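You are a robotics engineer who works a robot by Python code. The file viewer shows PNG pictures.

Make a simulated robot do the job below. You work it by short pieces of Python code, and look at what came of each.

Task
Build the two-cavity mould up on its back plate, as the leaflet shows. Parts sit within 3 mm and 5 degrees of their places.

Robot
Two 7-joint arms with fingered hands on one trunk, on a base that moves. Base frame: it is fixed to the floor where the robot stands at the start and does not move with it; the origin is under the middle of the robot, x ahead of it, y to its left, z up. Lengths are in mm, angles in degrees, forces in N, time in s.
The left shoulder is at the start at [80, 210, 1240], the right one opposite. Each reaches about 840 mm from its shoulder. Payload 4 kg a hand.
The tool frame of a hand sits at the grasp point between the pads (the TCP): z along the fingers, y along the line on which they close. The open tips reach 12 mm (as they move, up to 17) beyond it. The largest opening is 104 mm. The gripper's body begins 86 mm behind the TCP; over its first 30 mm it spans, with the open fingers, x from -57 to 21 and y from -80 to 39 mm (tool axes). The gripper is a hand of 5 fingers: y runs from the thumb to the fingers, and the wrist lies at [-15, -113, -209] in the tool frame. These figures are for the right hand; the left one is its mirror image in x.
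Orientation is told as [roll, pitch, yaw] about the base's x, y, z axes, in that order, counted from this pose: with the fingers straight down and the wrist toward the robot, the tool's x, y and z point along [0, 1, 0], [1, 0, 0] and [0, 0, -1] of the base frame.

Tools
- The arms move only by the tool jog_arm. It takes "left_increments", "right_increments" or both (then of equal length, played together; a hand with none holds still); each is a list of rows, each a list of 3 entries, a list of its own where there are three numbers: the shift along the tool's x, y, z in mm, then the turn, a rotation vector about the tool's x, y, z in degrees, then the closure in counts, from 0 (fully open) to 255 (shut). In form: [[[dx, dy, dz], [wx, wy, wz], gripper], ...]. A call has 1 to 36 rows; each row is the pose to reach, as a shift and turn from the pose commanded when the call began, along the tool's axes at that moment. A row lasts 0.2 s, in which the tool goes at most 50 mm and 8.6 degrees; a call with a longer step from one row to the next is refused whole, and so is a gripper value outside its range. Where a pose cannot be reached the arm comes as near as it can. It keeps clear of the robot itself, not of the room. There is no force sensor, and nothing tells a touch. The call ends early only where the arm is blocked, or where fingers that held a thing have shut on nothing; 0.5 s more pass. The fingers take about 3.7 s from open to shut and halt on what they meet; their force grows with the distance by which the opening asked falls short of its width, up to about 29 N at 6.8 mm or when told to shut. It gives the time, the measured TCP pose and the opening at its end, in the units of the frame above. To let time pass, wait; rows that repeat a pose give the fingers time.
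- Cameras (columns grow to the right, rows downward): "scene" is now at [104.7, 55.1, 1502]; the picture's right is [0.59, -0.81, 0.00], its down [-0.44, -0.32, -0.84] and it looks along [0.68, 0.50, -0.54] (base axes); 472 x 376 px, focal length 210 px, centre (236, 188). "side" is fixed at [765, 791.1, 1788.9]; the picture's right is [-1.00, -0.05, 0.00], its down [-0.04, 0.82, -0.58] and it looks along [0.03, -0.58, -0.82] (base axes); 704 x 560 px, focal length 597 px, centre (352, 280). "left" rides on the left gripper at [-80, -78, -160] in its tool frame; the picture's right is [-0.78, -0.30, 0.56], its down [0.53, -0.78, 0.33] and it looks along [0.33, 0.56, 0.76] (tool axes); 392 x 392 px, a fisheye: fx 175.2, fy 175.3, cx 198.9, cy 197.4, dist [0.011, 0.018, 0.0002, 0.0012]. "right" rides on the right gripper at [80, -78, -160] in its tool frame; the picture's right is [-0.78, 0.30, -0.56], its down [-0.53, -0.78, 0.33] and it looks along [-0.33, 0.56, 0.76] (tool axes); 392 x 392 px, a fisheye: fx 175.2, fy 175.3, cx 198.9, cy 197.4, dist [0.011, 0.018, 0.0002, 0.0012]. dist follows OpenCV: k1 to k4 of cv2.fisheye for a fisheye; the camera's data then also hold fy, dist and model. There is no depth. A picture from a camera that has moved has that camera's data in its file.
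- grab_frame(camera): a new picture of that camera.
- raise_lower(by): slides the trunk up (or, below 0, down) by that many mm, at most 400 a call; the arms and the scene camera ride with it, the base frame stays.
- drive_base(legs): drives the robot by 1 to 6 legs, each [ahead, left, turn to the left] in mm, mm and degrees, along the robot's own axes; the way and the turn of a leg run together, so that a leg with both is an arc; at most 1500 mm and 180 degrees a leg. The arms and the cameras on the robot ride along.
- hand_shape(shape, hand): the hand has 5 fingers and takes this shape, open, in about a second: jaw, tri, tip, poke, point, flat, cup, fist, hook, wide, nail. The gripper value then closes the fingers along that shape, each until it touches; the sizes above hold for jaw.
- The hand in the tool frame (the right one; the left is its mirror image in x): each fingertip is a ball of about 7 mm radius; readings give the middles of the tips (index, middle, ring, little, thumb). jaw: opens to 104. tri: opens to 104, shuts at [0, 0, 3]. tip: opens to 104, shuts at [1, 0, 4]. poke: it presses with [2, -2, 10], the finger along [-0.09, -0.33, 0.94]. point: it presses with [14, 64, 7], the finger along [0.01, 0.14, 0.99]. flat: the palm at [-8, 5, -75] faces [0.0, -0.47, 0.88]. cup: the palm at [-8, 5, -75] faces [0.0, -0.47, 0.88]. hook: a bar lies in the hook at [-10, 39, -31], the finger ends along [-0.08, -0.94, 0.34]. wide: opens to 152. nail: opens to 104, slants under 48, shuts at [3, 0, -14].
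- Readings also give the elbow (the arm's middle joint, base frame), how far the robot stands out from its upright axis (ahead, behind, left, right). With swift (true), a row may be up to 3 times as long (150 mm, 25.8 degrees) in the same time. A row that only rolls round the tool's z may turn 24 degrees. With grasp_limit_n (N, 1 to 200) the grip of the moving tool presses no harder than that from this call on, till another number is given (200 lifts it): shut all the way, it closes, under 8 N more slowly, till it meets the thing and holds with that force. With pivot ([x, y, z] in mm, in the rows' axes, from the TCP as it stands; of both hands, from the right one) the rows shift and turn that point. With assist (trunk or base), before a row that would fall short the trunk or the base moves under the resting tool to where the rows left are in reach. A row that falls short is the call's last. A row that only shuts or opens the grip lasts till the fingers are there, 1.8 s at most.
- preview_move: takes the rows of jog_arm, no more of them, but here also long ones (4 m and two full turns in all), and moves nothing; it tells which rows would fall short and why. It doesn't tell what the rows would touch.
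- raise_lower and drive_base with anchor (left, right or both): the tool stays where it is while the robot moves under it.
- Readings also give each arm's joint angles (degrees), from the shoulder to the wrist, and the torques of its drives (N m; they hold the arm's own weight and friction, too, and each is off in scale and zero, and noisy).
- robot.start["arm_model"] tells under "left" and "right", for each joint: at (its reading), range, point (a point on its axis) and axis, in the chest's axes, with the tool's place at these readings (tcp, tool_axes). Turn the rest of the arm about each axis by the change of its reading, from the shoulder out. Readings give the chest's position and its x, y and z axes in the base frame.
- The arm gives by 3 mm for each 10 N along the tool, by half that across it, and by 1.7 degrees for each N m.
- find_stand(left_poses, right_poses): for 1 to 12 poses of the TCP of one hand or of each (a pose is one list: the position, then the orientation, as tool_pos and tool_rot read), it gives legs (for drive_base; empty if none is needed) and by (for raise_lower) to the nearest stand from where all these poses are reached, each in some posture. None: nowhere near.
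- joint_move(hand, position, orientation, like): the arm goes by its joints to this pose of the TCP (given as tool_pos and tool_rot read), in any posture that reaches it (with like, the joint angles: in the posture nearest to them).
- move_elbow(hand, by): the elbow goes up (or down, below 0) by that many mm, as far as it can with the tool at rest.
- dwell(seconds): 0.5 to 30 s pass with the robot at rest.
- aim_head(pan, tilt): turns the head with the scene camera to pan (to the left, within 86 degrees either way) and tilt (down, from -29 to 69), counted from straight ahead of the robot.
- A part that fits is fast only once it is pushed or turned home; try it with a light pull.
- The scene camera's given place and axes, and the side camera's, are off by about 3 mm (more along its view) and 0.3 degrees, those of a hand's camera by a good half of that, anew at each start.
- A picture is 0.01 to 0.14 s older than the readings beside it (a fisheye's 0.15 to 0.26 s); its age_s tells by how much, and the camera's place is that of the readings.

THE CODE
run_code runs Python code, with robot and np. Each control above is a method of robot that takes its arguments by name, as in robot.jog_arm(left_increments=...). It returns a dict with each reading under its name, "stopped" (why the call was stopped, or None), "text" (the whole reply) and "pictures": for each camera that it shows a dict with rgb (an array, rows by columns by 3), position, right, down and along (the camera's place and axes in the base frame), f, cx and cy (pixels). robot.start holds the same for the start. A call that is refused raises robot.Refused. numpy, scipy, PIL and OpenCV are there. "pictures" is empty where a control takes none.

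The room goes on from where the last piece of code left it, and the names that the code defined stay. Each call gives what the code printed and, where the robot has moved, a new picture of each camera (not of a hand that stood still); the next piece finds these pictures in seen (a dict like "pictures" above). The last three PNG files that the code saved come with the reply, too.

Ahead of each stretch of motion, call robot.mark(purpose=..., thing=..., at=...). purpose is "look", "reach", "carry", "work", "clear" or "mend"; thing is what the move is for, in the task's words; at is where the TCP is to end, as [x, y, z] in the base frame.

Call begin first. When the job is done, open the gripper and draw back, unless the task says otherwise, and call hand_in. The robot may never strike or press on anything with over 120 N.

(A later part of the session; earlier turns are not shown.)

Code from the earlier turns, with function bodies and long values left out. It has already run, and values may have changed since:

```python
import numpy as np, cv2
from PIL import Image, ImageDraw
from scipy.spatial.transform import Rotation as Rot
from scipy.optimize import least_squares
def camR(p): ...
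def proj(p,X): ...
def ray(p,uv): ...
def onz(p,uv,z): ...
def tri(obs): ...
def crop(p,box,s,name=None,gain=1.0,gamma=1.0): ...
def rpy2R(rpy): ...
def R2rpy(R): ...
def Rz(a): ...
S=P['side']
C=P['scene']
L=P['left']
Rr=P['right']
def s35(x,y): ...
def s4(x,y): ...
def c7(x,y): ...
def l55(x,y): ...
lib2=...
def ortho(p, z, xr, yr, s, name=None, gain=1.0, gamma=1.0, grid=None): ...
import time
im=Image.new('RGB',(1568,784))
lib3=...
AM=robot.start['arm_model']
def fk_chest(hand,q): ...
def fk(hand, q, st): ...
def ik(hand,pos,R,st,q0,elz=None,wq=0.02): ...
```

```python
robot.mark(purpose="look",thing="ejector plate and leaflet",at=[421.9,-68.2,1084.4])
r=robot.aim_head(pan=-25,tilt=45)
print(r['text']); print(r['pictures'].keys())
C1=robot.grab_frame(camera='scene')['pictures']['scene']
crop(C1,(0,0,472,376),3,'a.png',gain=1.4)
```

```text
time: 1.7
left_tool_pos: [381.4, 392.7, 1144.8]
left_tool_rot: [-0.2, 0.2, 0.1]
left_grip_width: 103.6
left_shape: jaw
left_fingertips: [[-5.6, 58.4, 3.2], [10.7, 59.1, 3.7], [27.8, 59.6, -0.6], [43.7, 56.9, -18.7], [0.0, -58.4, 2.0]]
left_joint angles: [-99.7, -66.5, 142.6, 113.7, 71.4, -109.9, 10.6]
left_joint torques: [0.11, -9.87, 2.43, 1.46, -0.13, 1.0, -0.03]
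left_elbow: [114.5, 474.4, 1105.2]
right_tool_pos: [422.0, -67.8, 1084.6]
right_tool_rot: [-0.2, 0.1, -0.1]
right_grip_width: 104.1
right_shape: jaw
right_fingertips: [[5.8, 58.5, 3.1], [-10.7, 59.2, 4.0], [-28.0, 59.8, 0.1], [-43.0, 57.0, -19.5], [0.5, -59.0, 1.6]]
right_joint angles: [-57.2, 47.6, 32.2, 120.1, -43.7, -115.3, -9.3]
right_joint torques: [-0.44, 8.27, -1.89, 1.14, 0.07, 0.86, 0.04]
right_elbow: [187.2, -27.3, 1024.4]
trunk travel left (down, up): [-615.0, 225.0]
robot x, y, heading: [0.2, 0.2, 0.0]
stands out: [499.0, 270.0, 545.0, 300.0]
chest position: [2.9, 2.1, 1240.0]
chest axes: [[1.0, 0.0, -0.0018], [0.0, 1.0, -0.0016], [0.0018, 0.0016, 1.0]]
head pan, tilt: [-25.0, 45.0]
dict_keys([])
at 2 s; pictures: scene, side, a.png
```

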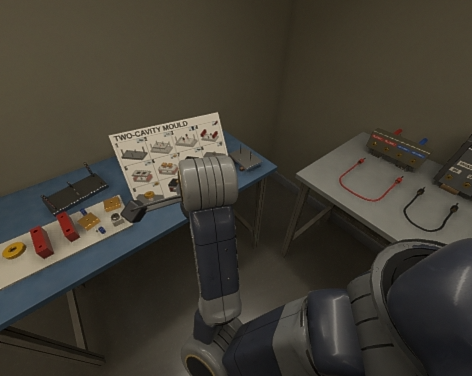

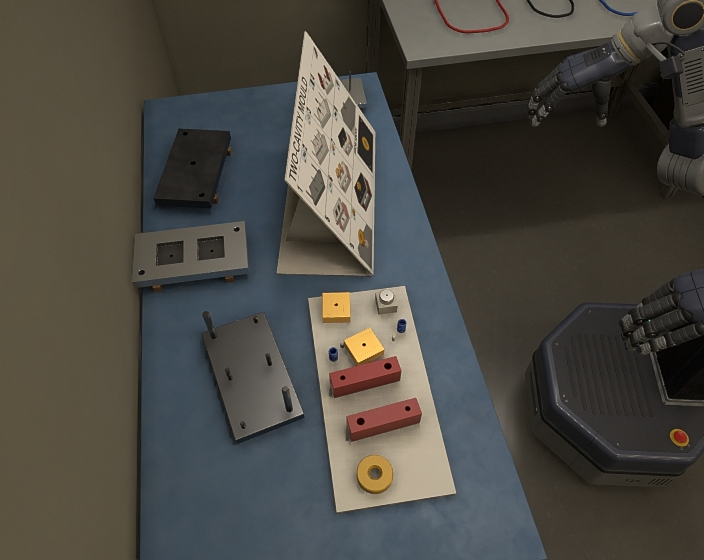

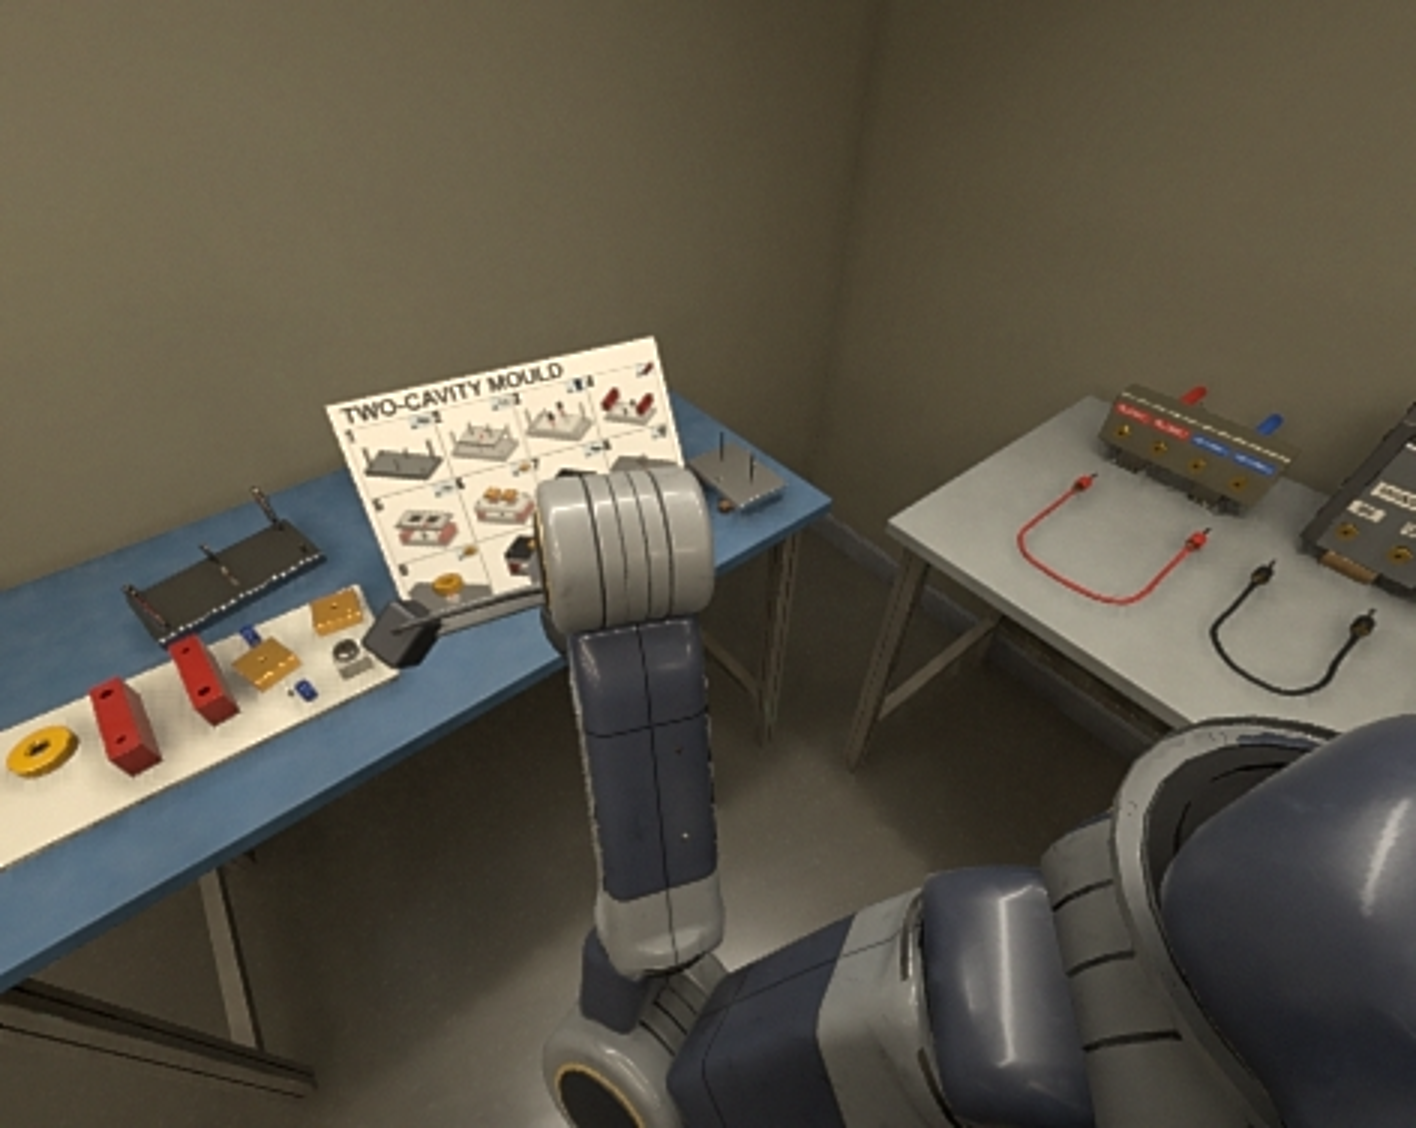

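```python
print({a:b for a,b in C1.items() if a!='rgb'})
print('ntable',tri([(S,(407,61.5)),(C1,(888/3,521/3))]))
print('tFR',tri([(S,(377,72.5)),(C1,(831/3,499/3))]))
fr=[robot.grab_frame(camera='scene')['pictures']['scene'] for i in range(4)]
print([np.abs(f['rgb'].astype(int)-C1['rgb']).mean() for f in fr],[f['position'] for f in fr])
crop(C1,(220,135,275,180),20,'a.png',gain=1.6)
crop(S,(330,60,385,120),16,'b.png',gain=1.6)
ortho(C1,848,(700,1000),(-600,-300),3,'c.png',grid=50,gain=1.6)
```

```text
{'position': array([ 106.4,  -32. , 1484. ]), 'right': array([-0.42, -0.91,  0.  ]), 'down': array([-0.64,  0.3 , -0.71]), 'along': array([ 0.64, -0.3 , -0.71]), 'f': 209.7, 'cx': 236.0, 'cy': 188.0, 'age_s': 0.047}
ntable (array([ 683.24, -625.62,  810.64]), array([ 0.05,  0.15,  0.11, -0.28]))
tFR (array([ 763.22, -566.42,  816.2 ]), array([ 0.01,  0.03,  0.02, -0.05]))
[np.float64(0.7987175441759827), np.float64(0.7989692270705614), np.float64(0.8004567856713547), np.float64(0.799759962134872)] [array([ 106.4,  -32. , 1484. ]), array([ 106.4,  -32. , 1484. ]), array([ 106.4,  -32. , 1484. ]), array([ 106.4,  -32. , 1484. ])]
at 2 s; pictures: a.png, b.png, c.png
```

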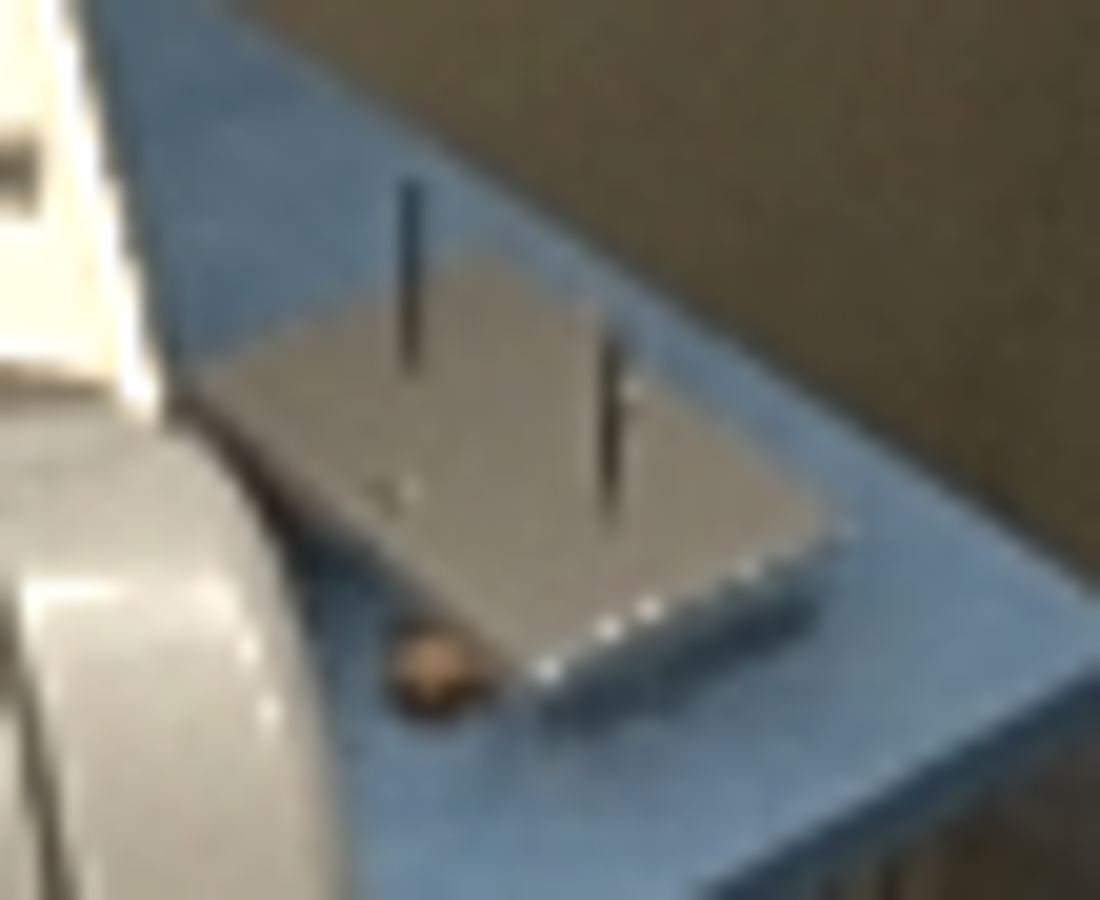

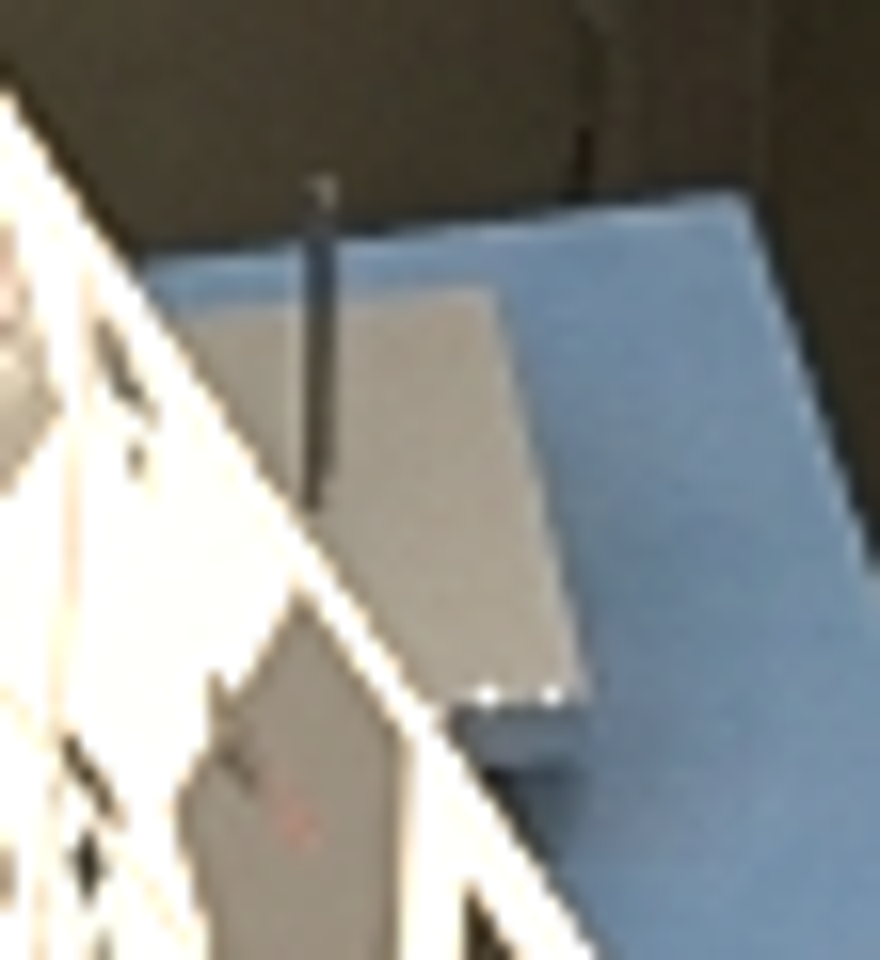

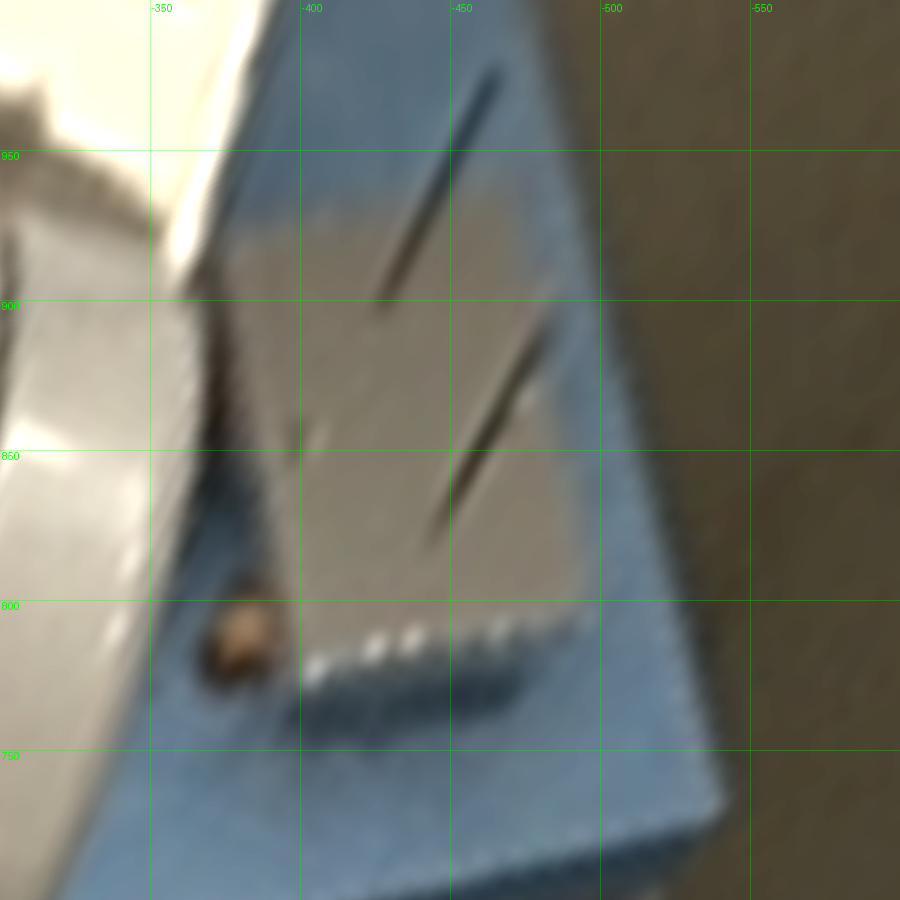

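```python
robot.mark(purpose="reach",thing="ejector plate",at=[858,-436,845])
r=robot.drive_base(legs=[[273,-350,13.6]])
print(r['text'])
def snap(*cams):
    return {c:robot.grab_frame(camera=c)['pictures'][c] for c in (cams or ('side','scene','left','right'))}
P1=snap()
crop(P1['scene'],(0,0,472,376),3,'a.png',gain=1.3)
crop(P1['right'],(0,0,392,392),3,'b.png',gain=1.3)
```

```text
time: 4.9
left_tool_pos: [589.9, 154.2, 1146.3]
left_tool_rot: [-0.1, 0.2, 13.6]
left_grip_width: 103.6
left_shape: jaw
left_fingertips: [[-5.6, 58.4, 3.2], [10.7, 59.1, 3.7], [27.8, 59.6, -0.6], [43.7, 56.9, -18.7], [0.0, -58.4, 2.0]]
left_joint angles: [-99.8, -66.6, 142.6, 113.7, 71.4, -109.9, 10.7]
left_joint torques: [1.01, -9.44, 2.96, 1.42, -0.07, 0.91, -0.07]
left_elbow: [308.9, 171.7, 1105.8]
right_tool_pos: [739.0, -284.5, 1083.5]
right_tool_rot: [-0.1, 0.2, 13.6]
right_grip_width: 104.1
right_shape: jaw
right_fingertips: [[5.8, 58.5, 3.1], [-10.7, 59.2, 4.0], [-28.0, 59.8, 0.1], [-43.0, 57.0, -19.5], [0.5, -59.0, 1.6]]
right_joint angles: [-57.1, 47.5, 32.3, 120.1, -43.6, -115.3, -9.4]
right_joint torques: [-0.78, 8.39, -2.0, 1.21, -0.01, 0.78, 0.07]
right_elbow: [497.3, -301.5, 1025.0]
trunk travel left (down, up): [-615.0, 225.0]
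robot x, y, heading: [312.1, -314.6, 13.6]
stands out: [499.0, 270.0, 544.0, 300.0]
chest position: [314.4, -315.1, 1240.2]
chest axes: [[0.9718, 0.2358, -0.0024], [-0.2358, 0.9718, -0.0009], [0.0021, 0.0015, 1.0]]
head pan, tilt: [-25.0, 45.0]
at 5 s; pictures: scene, right, left, side, a.png, b.png
```

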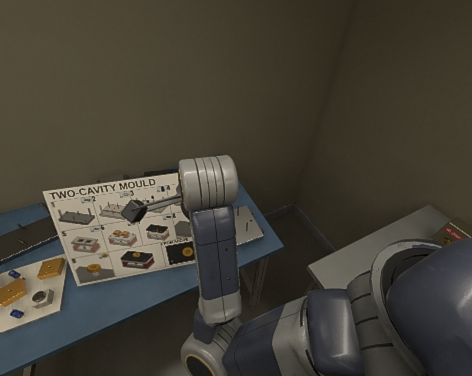

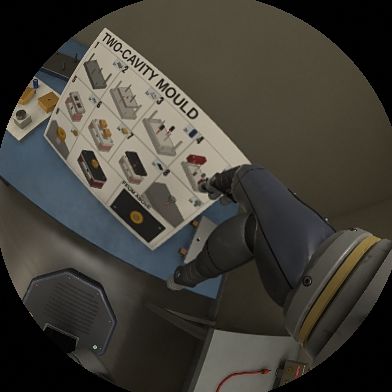

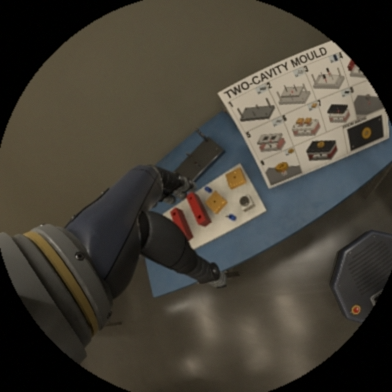

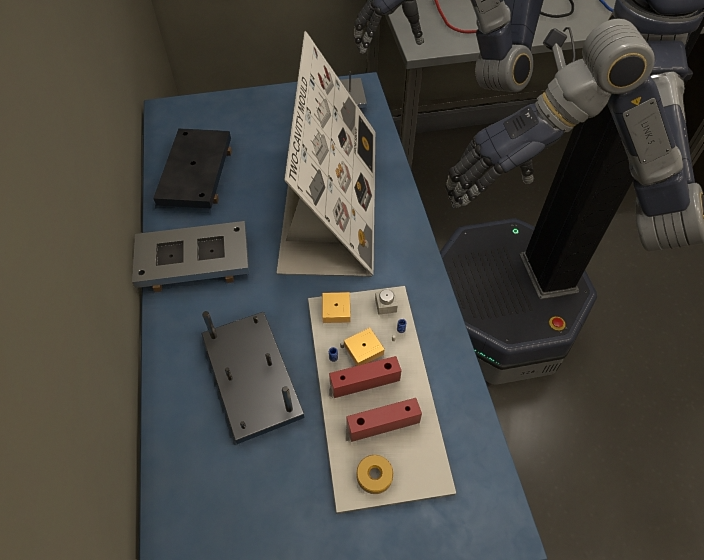

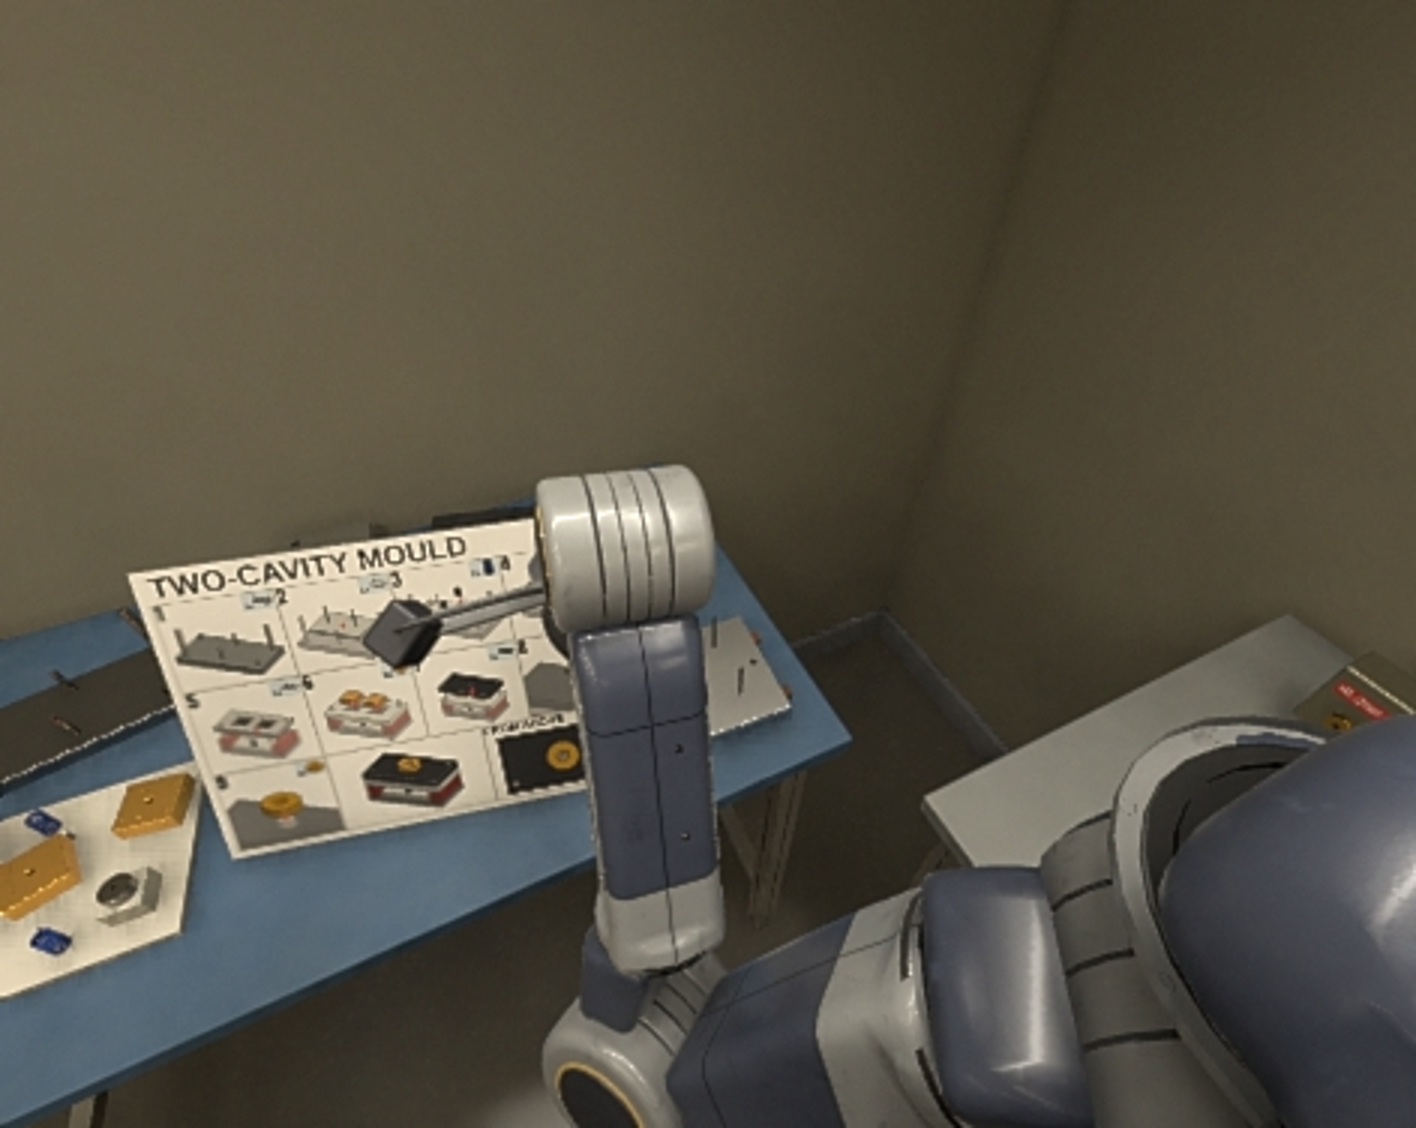

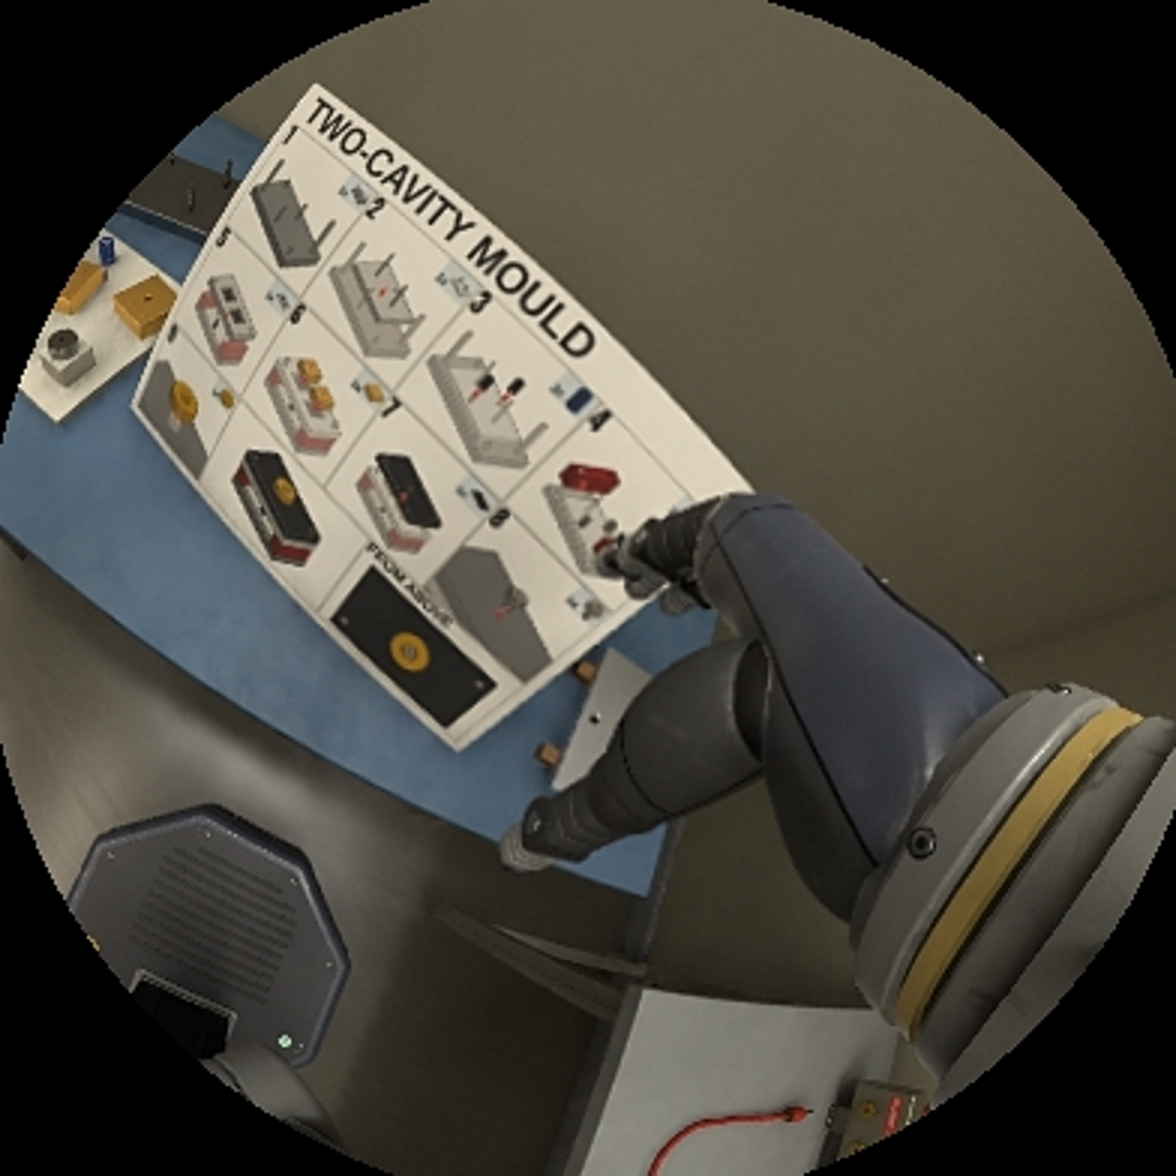

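```python
def avg(cam,n=6):
    fr=[robot.grab_frame(camera=cam)['pictures'][cam] for i in range(n)]
    p=dict(fr[-1]); p['rgbf']=np.mean([f['rgb'].astype(np.float32) for f in fr],0); p['rgb']=np.round(p['rgbf']).astype(np.uint8); p['cam']=cam; return p
def snap(*cams,n=4):
    return {c:avg(c,n) for c in (cams or ('side','scene','left','right'))}
t=time.time(); P1=snap(); print(time.time()-t)
TL=np.array([906.3,106.5,1090.7]);TR=np.array([912.6,-316.5,1089.1]);BL=np.array([755.2,102.9,831.6])
def rect(p,name,s=3.5):
    W,H=int(423*s),int(300*s); a,b=np.meshgrid(np.linspace(-.02,1.02,W),np.linspace(-.02,1.02,H))
    X=TL+a[...,None]*(TR-TL)+b[...,None]*(BL-TL); uv=proj(p,X.reshape(-1,3))-.5
    im=cv2.remap(p['rgb'],uv[:,0].reshape(H,W).astype(np.float32),uv[:,1].reshape(H,W).astype(np.float32),cv2.INTER_LANCZOS4)
    Image.fromarray(np.clip(im*1.45,0,255).astype(np.uint8)).save(name)
rect(P1['right'],'a.png'); rect(P1['scene'],'b.png')
print(robot.grab_frame(camera='side')['text'])
```

```text
5.94123101234436
taken
at 5 s; pictures: a.png, b.png
```

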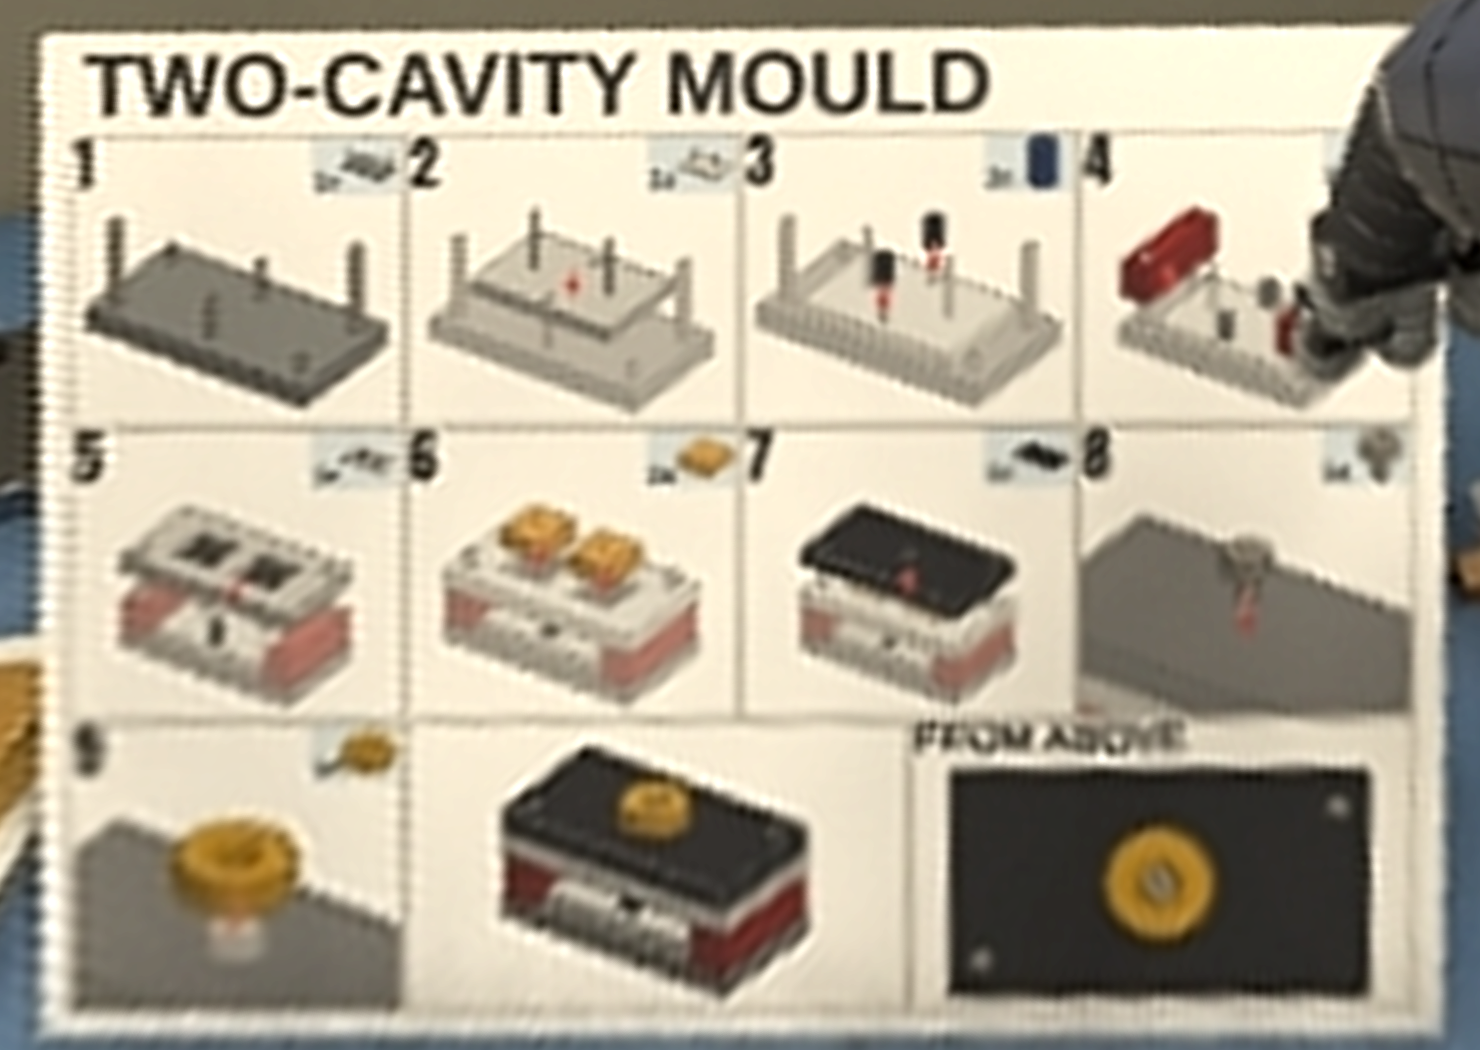

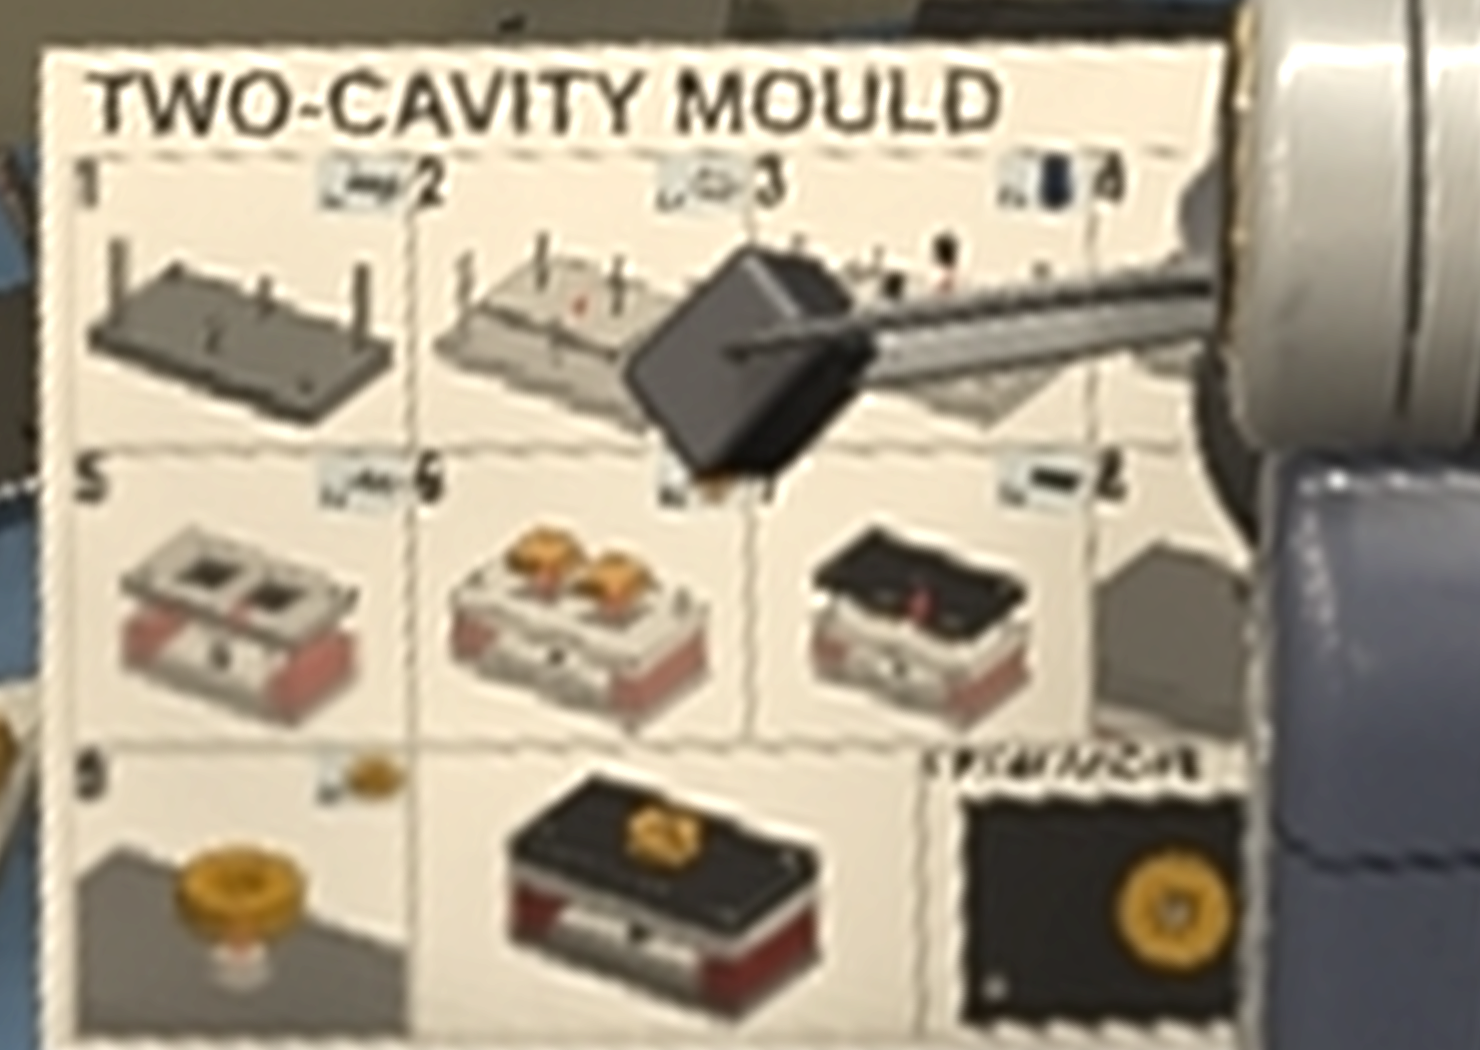

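```python
S=P1['side']
crop(S,(192,302,312,450),9,'a.png',gain=1.7)
crop(S,(312,280,422,402),11,'b.png',gain=1.1)
crop(S,(125,120,255,298),8,'c.png',gain=1.8,gamma=0.8)
```

```text
at 5 s; pictures: a.png, b.png, c.png
```

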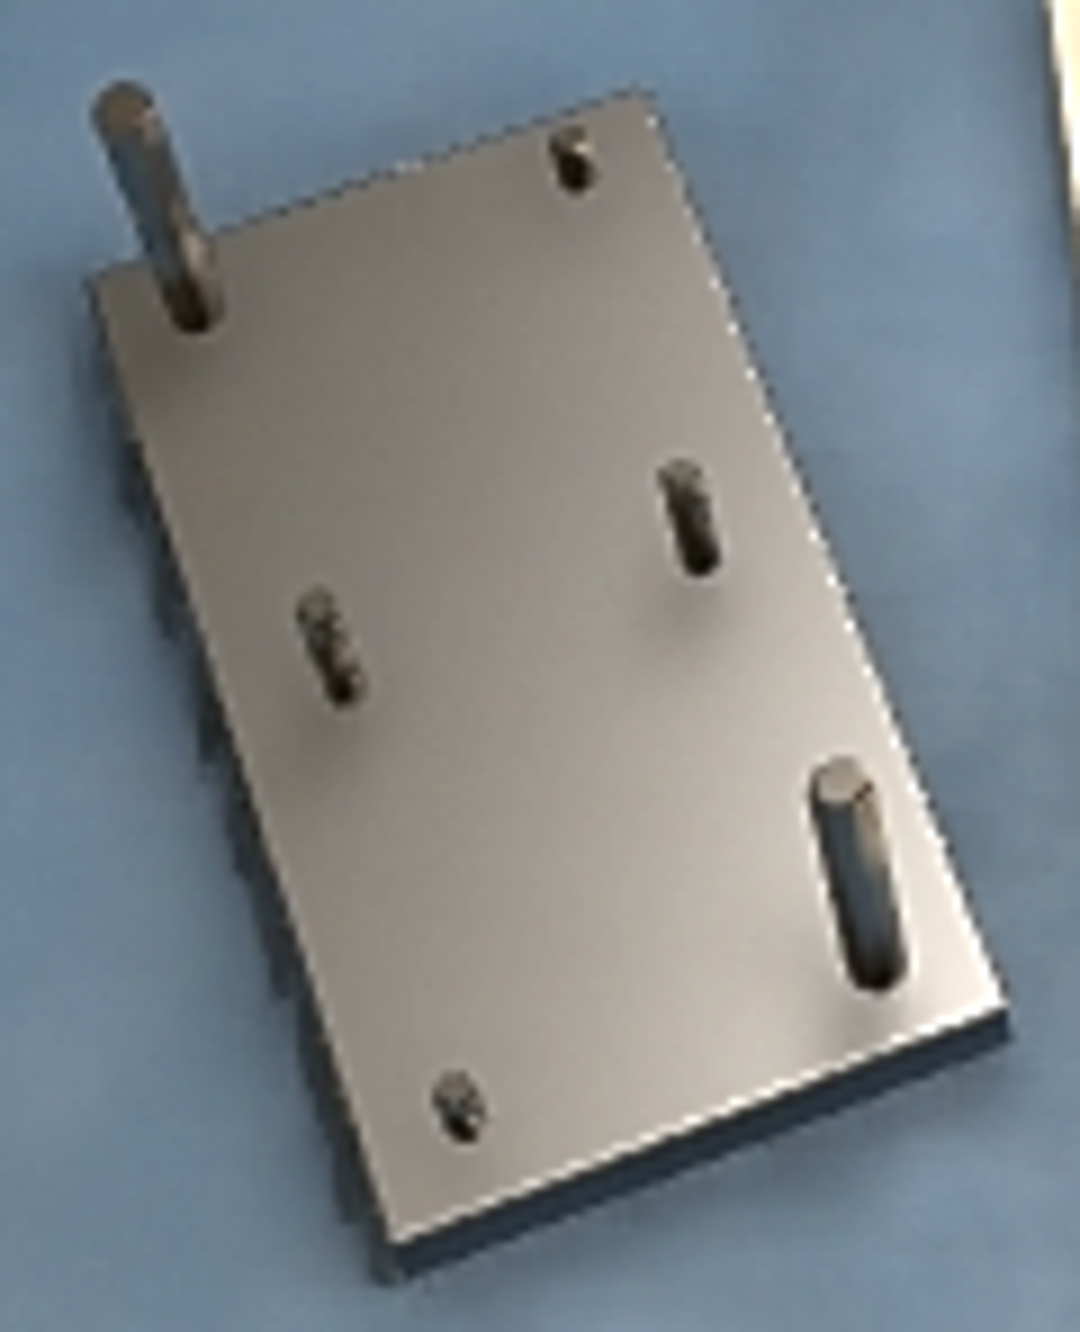

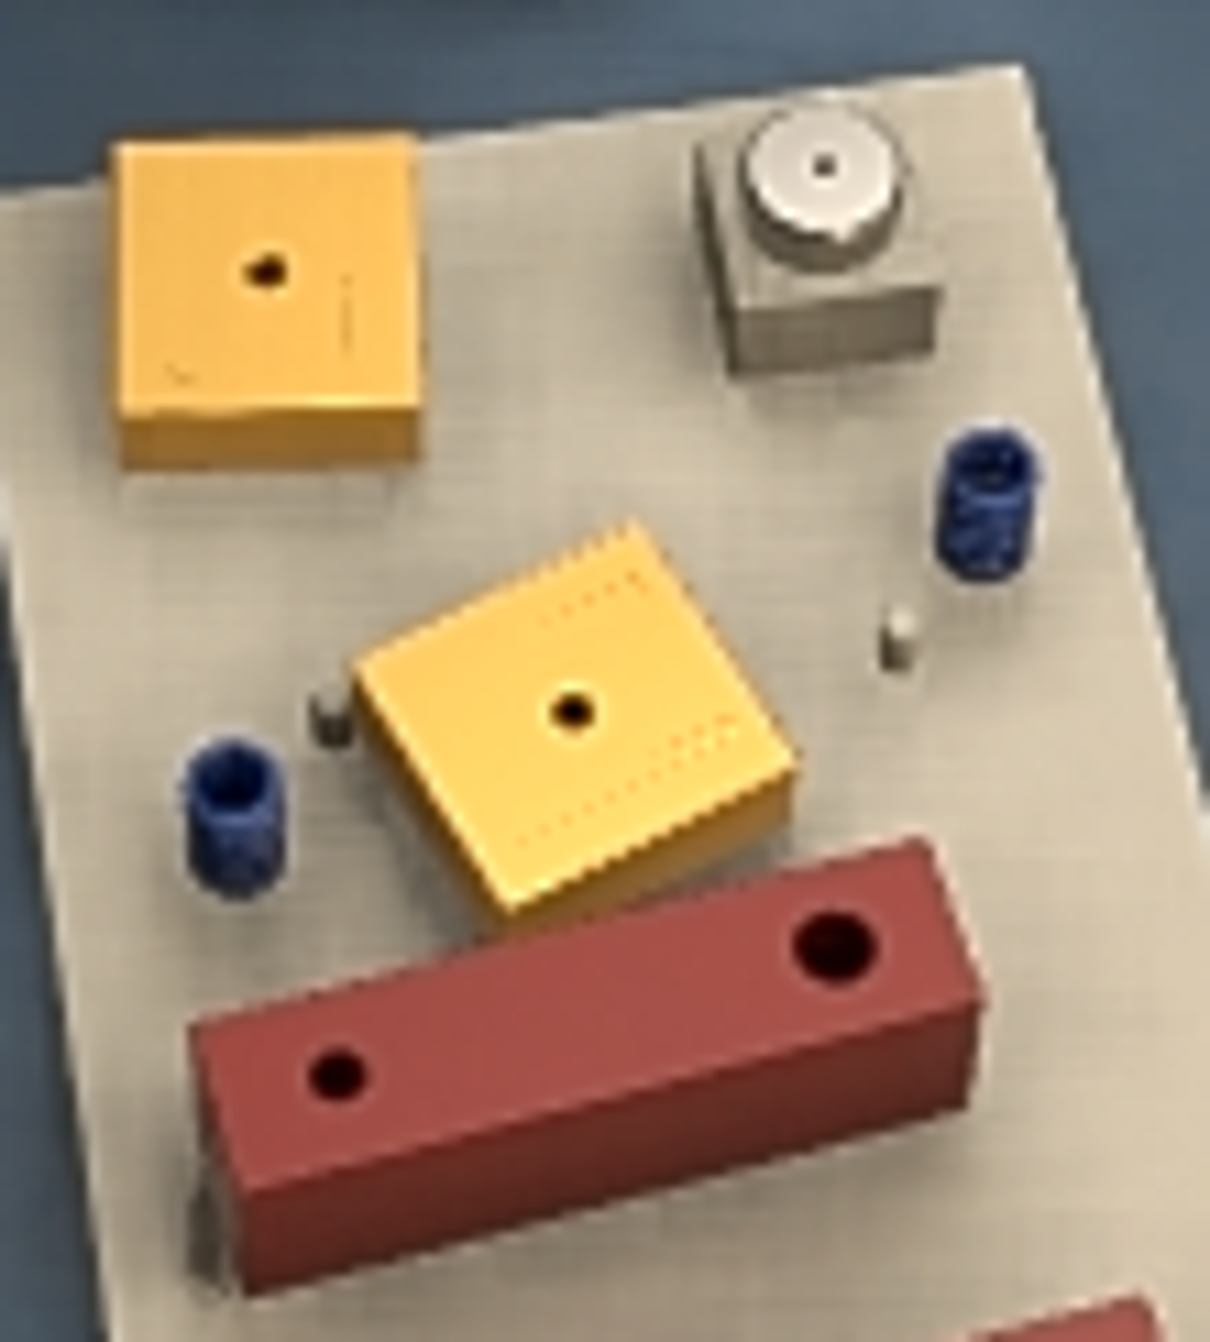

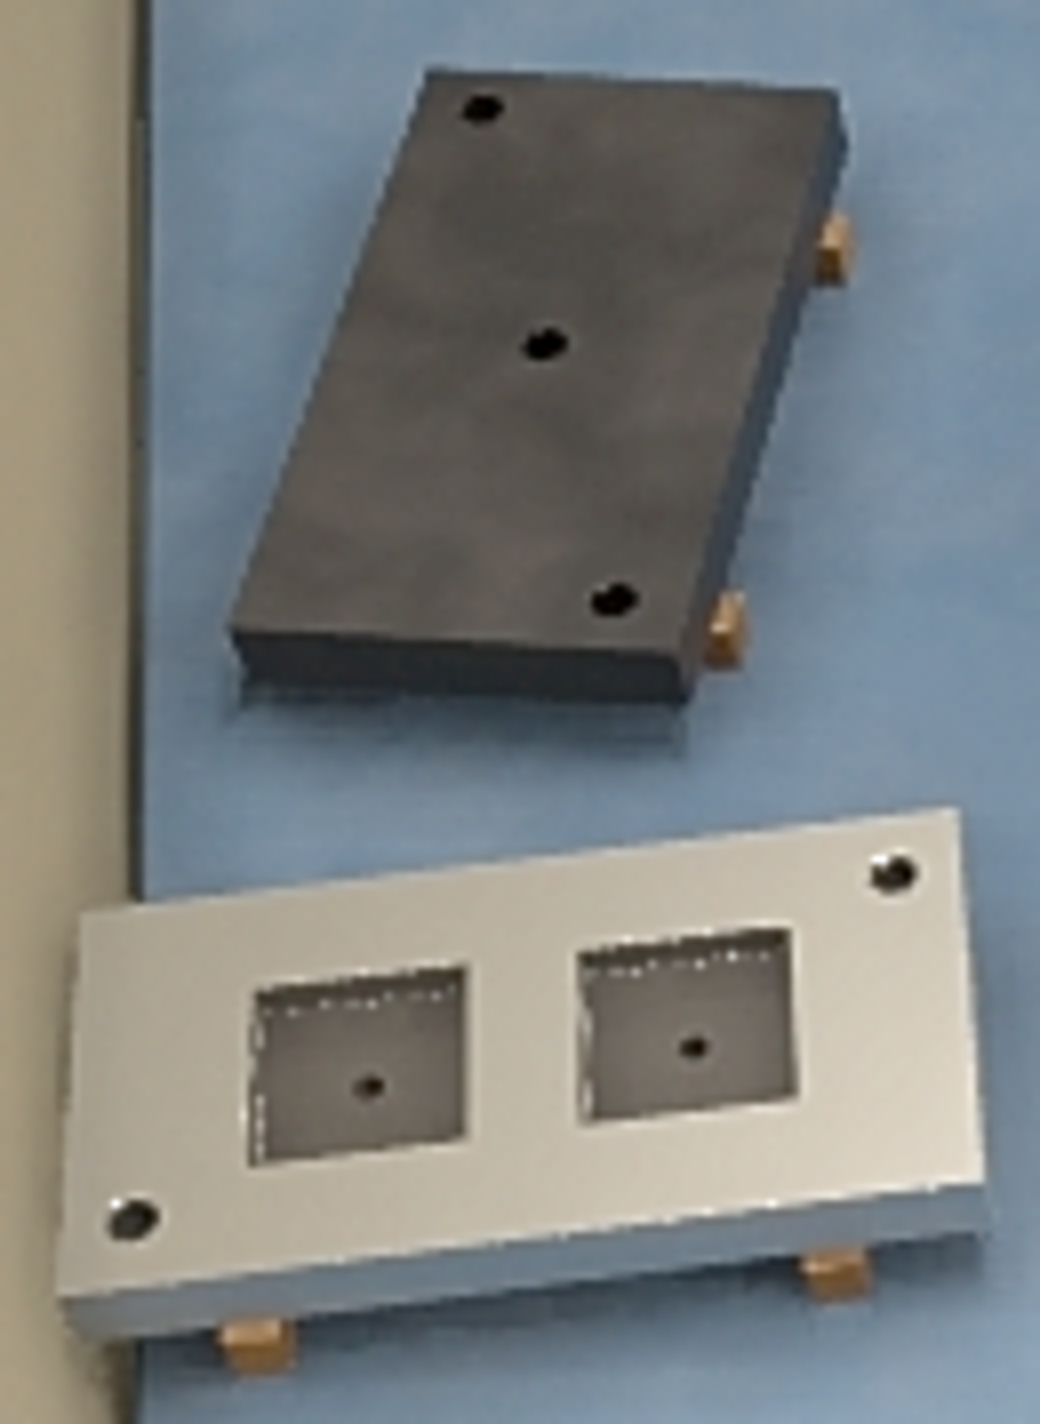

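```python
lib4='''
from scipy.ndimage import map_coordinates
from matplotlib.path import Path as MPath
'''
try:
    exec(lib4); print('mpl ok')
except Exception as e: print(e)
def a9(x,y): return (192+x/9,302+y/9)
def b11(x,y): return (312+x/11,280+y/11)
def c8(x,y): return (125+x/8,120+y/8)
def quad(pts,z):
    Q=np.array([onz(S,p,z) for p in pts]); e=np.roll(Q,-1,0)-Q
    print(Q.mean(0),np.linalg.norm(e,axis=1),np.degrees(np.arctan2(e[:,1],e[:,0]))); return Q.mean(0)
c=quad([a9(88,278),a9(648,85),a9(1012,1005),a9(392,1245)],838)
for p in [(197,305),(877,960),(343,688),(701,557),(574,172),(462,1120)]: print(Rz(-24)@(onz(S,a9(*p),838)-c))
c=quad([c8(80,912),c8(960,806),c8(985,1183),c8(58,1298)],859)
for p in [(133,1217),(893,872),(253,990),(470,963),(467,1138),(248,1167),(577,952),(793,927),(798,1097),(581,1123)]: print(Rz(79)@(onz(S,c8(*p),859)-c))
c=quad([c8(428,70),c8(838,90),c8(686,655),c8(230,628)],855)
for p in [(482,108),(546,343),(613,598)]: print(Rz(1)@(onz(S,c8(*p),855)-c))
quad([b11(190,1025),b11(928,835),b11(985,997),b11(243,1192)],868)
quad([b11(110,140),b11(417,133),b11(422,407),b11(115,415)],846)
quad([b11(352,665),b11(635,520),b11(800,763),b11(510,918)],846)
quad([b11(705,145),b11(915,122),b11(940,287),b11(732,310)],848)
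for p,z in [((235,785),852),((990,470),852),((824,167),858),((335,735),825),((895,658),825)]: print(onz(S,b11(*p),z))
```

```text
No module named 'matplotlib'
[965.17 326.74 838.  ] [119.58 220.19 120.01 219.76] [-154.45  115.51   25.34  -64.6 ]
[ 43.36 -94.08   0.  ]
[-42.    90.85   0.  ]
[37.34 -0.21  0.  ]
[-35.56  -2.17   0.  ]
[-36.72 -96.71   0.  ]
[39.02 92.96  0.  ]
[1117.86   80.19  859.  ] [220.89 121.28 219.51 120.27] [-168.14  101.45   11.6   -77.9 ]
[-39.89  92.65   0.  ]
[ 42.39 -91.88  -0.  ]
[26.9  67.05  0.  ]
[27.85 13.75  0.  ]
[-27.41  13.56   0.  ]
[-28.66  65.92   0.  ]
[ 27.57 -12.71   0.  ]
[ 27.91 -66.4    0.  ]
[-26.39 -66.43   0.  ]
[-26.79 -13.87   0.  ]
[1162.25 -166.09  855.  ] [120.76 221.47 122.42 220.6 ] [178.61  89.09  -1.8  -91.34]
[ 40.76 -95.78   0.  ]
[ 1.27 -1.6   0.  ]
[-37.49  92.41   0.  ]
[763.52 332.83 868.  ] [120.11  29.21 119.05  29.31] [-161.35  107.85   18.7   -70.07]
[823.44 185.34 846.  ] [53.16 55.65 51.66 55.81] [-175.71   93.7     4.46  -84.77]
[767.82 268.66 846.  ] [54.38 52.61 54.95 52.84] [-146.84  122.35   33.38  -58.27]
[728.7  170.62 848.  ] [36.77 34.01 35.8  33.94] [-169.79   97.5    10.15  -80.86]
[821.91 287.48 852.  ]
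[700.44 222.59 852.  ]
[729.05 167.36 858.  ]
[807.54 262.8  825.  ]
[714.53 243.73 825.  ]
at 5 s; pictures: none, as the robot has not moved
```

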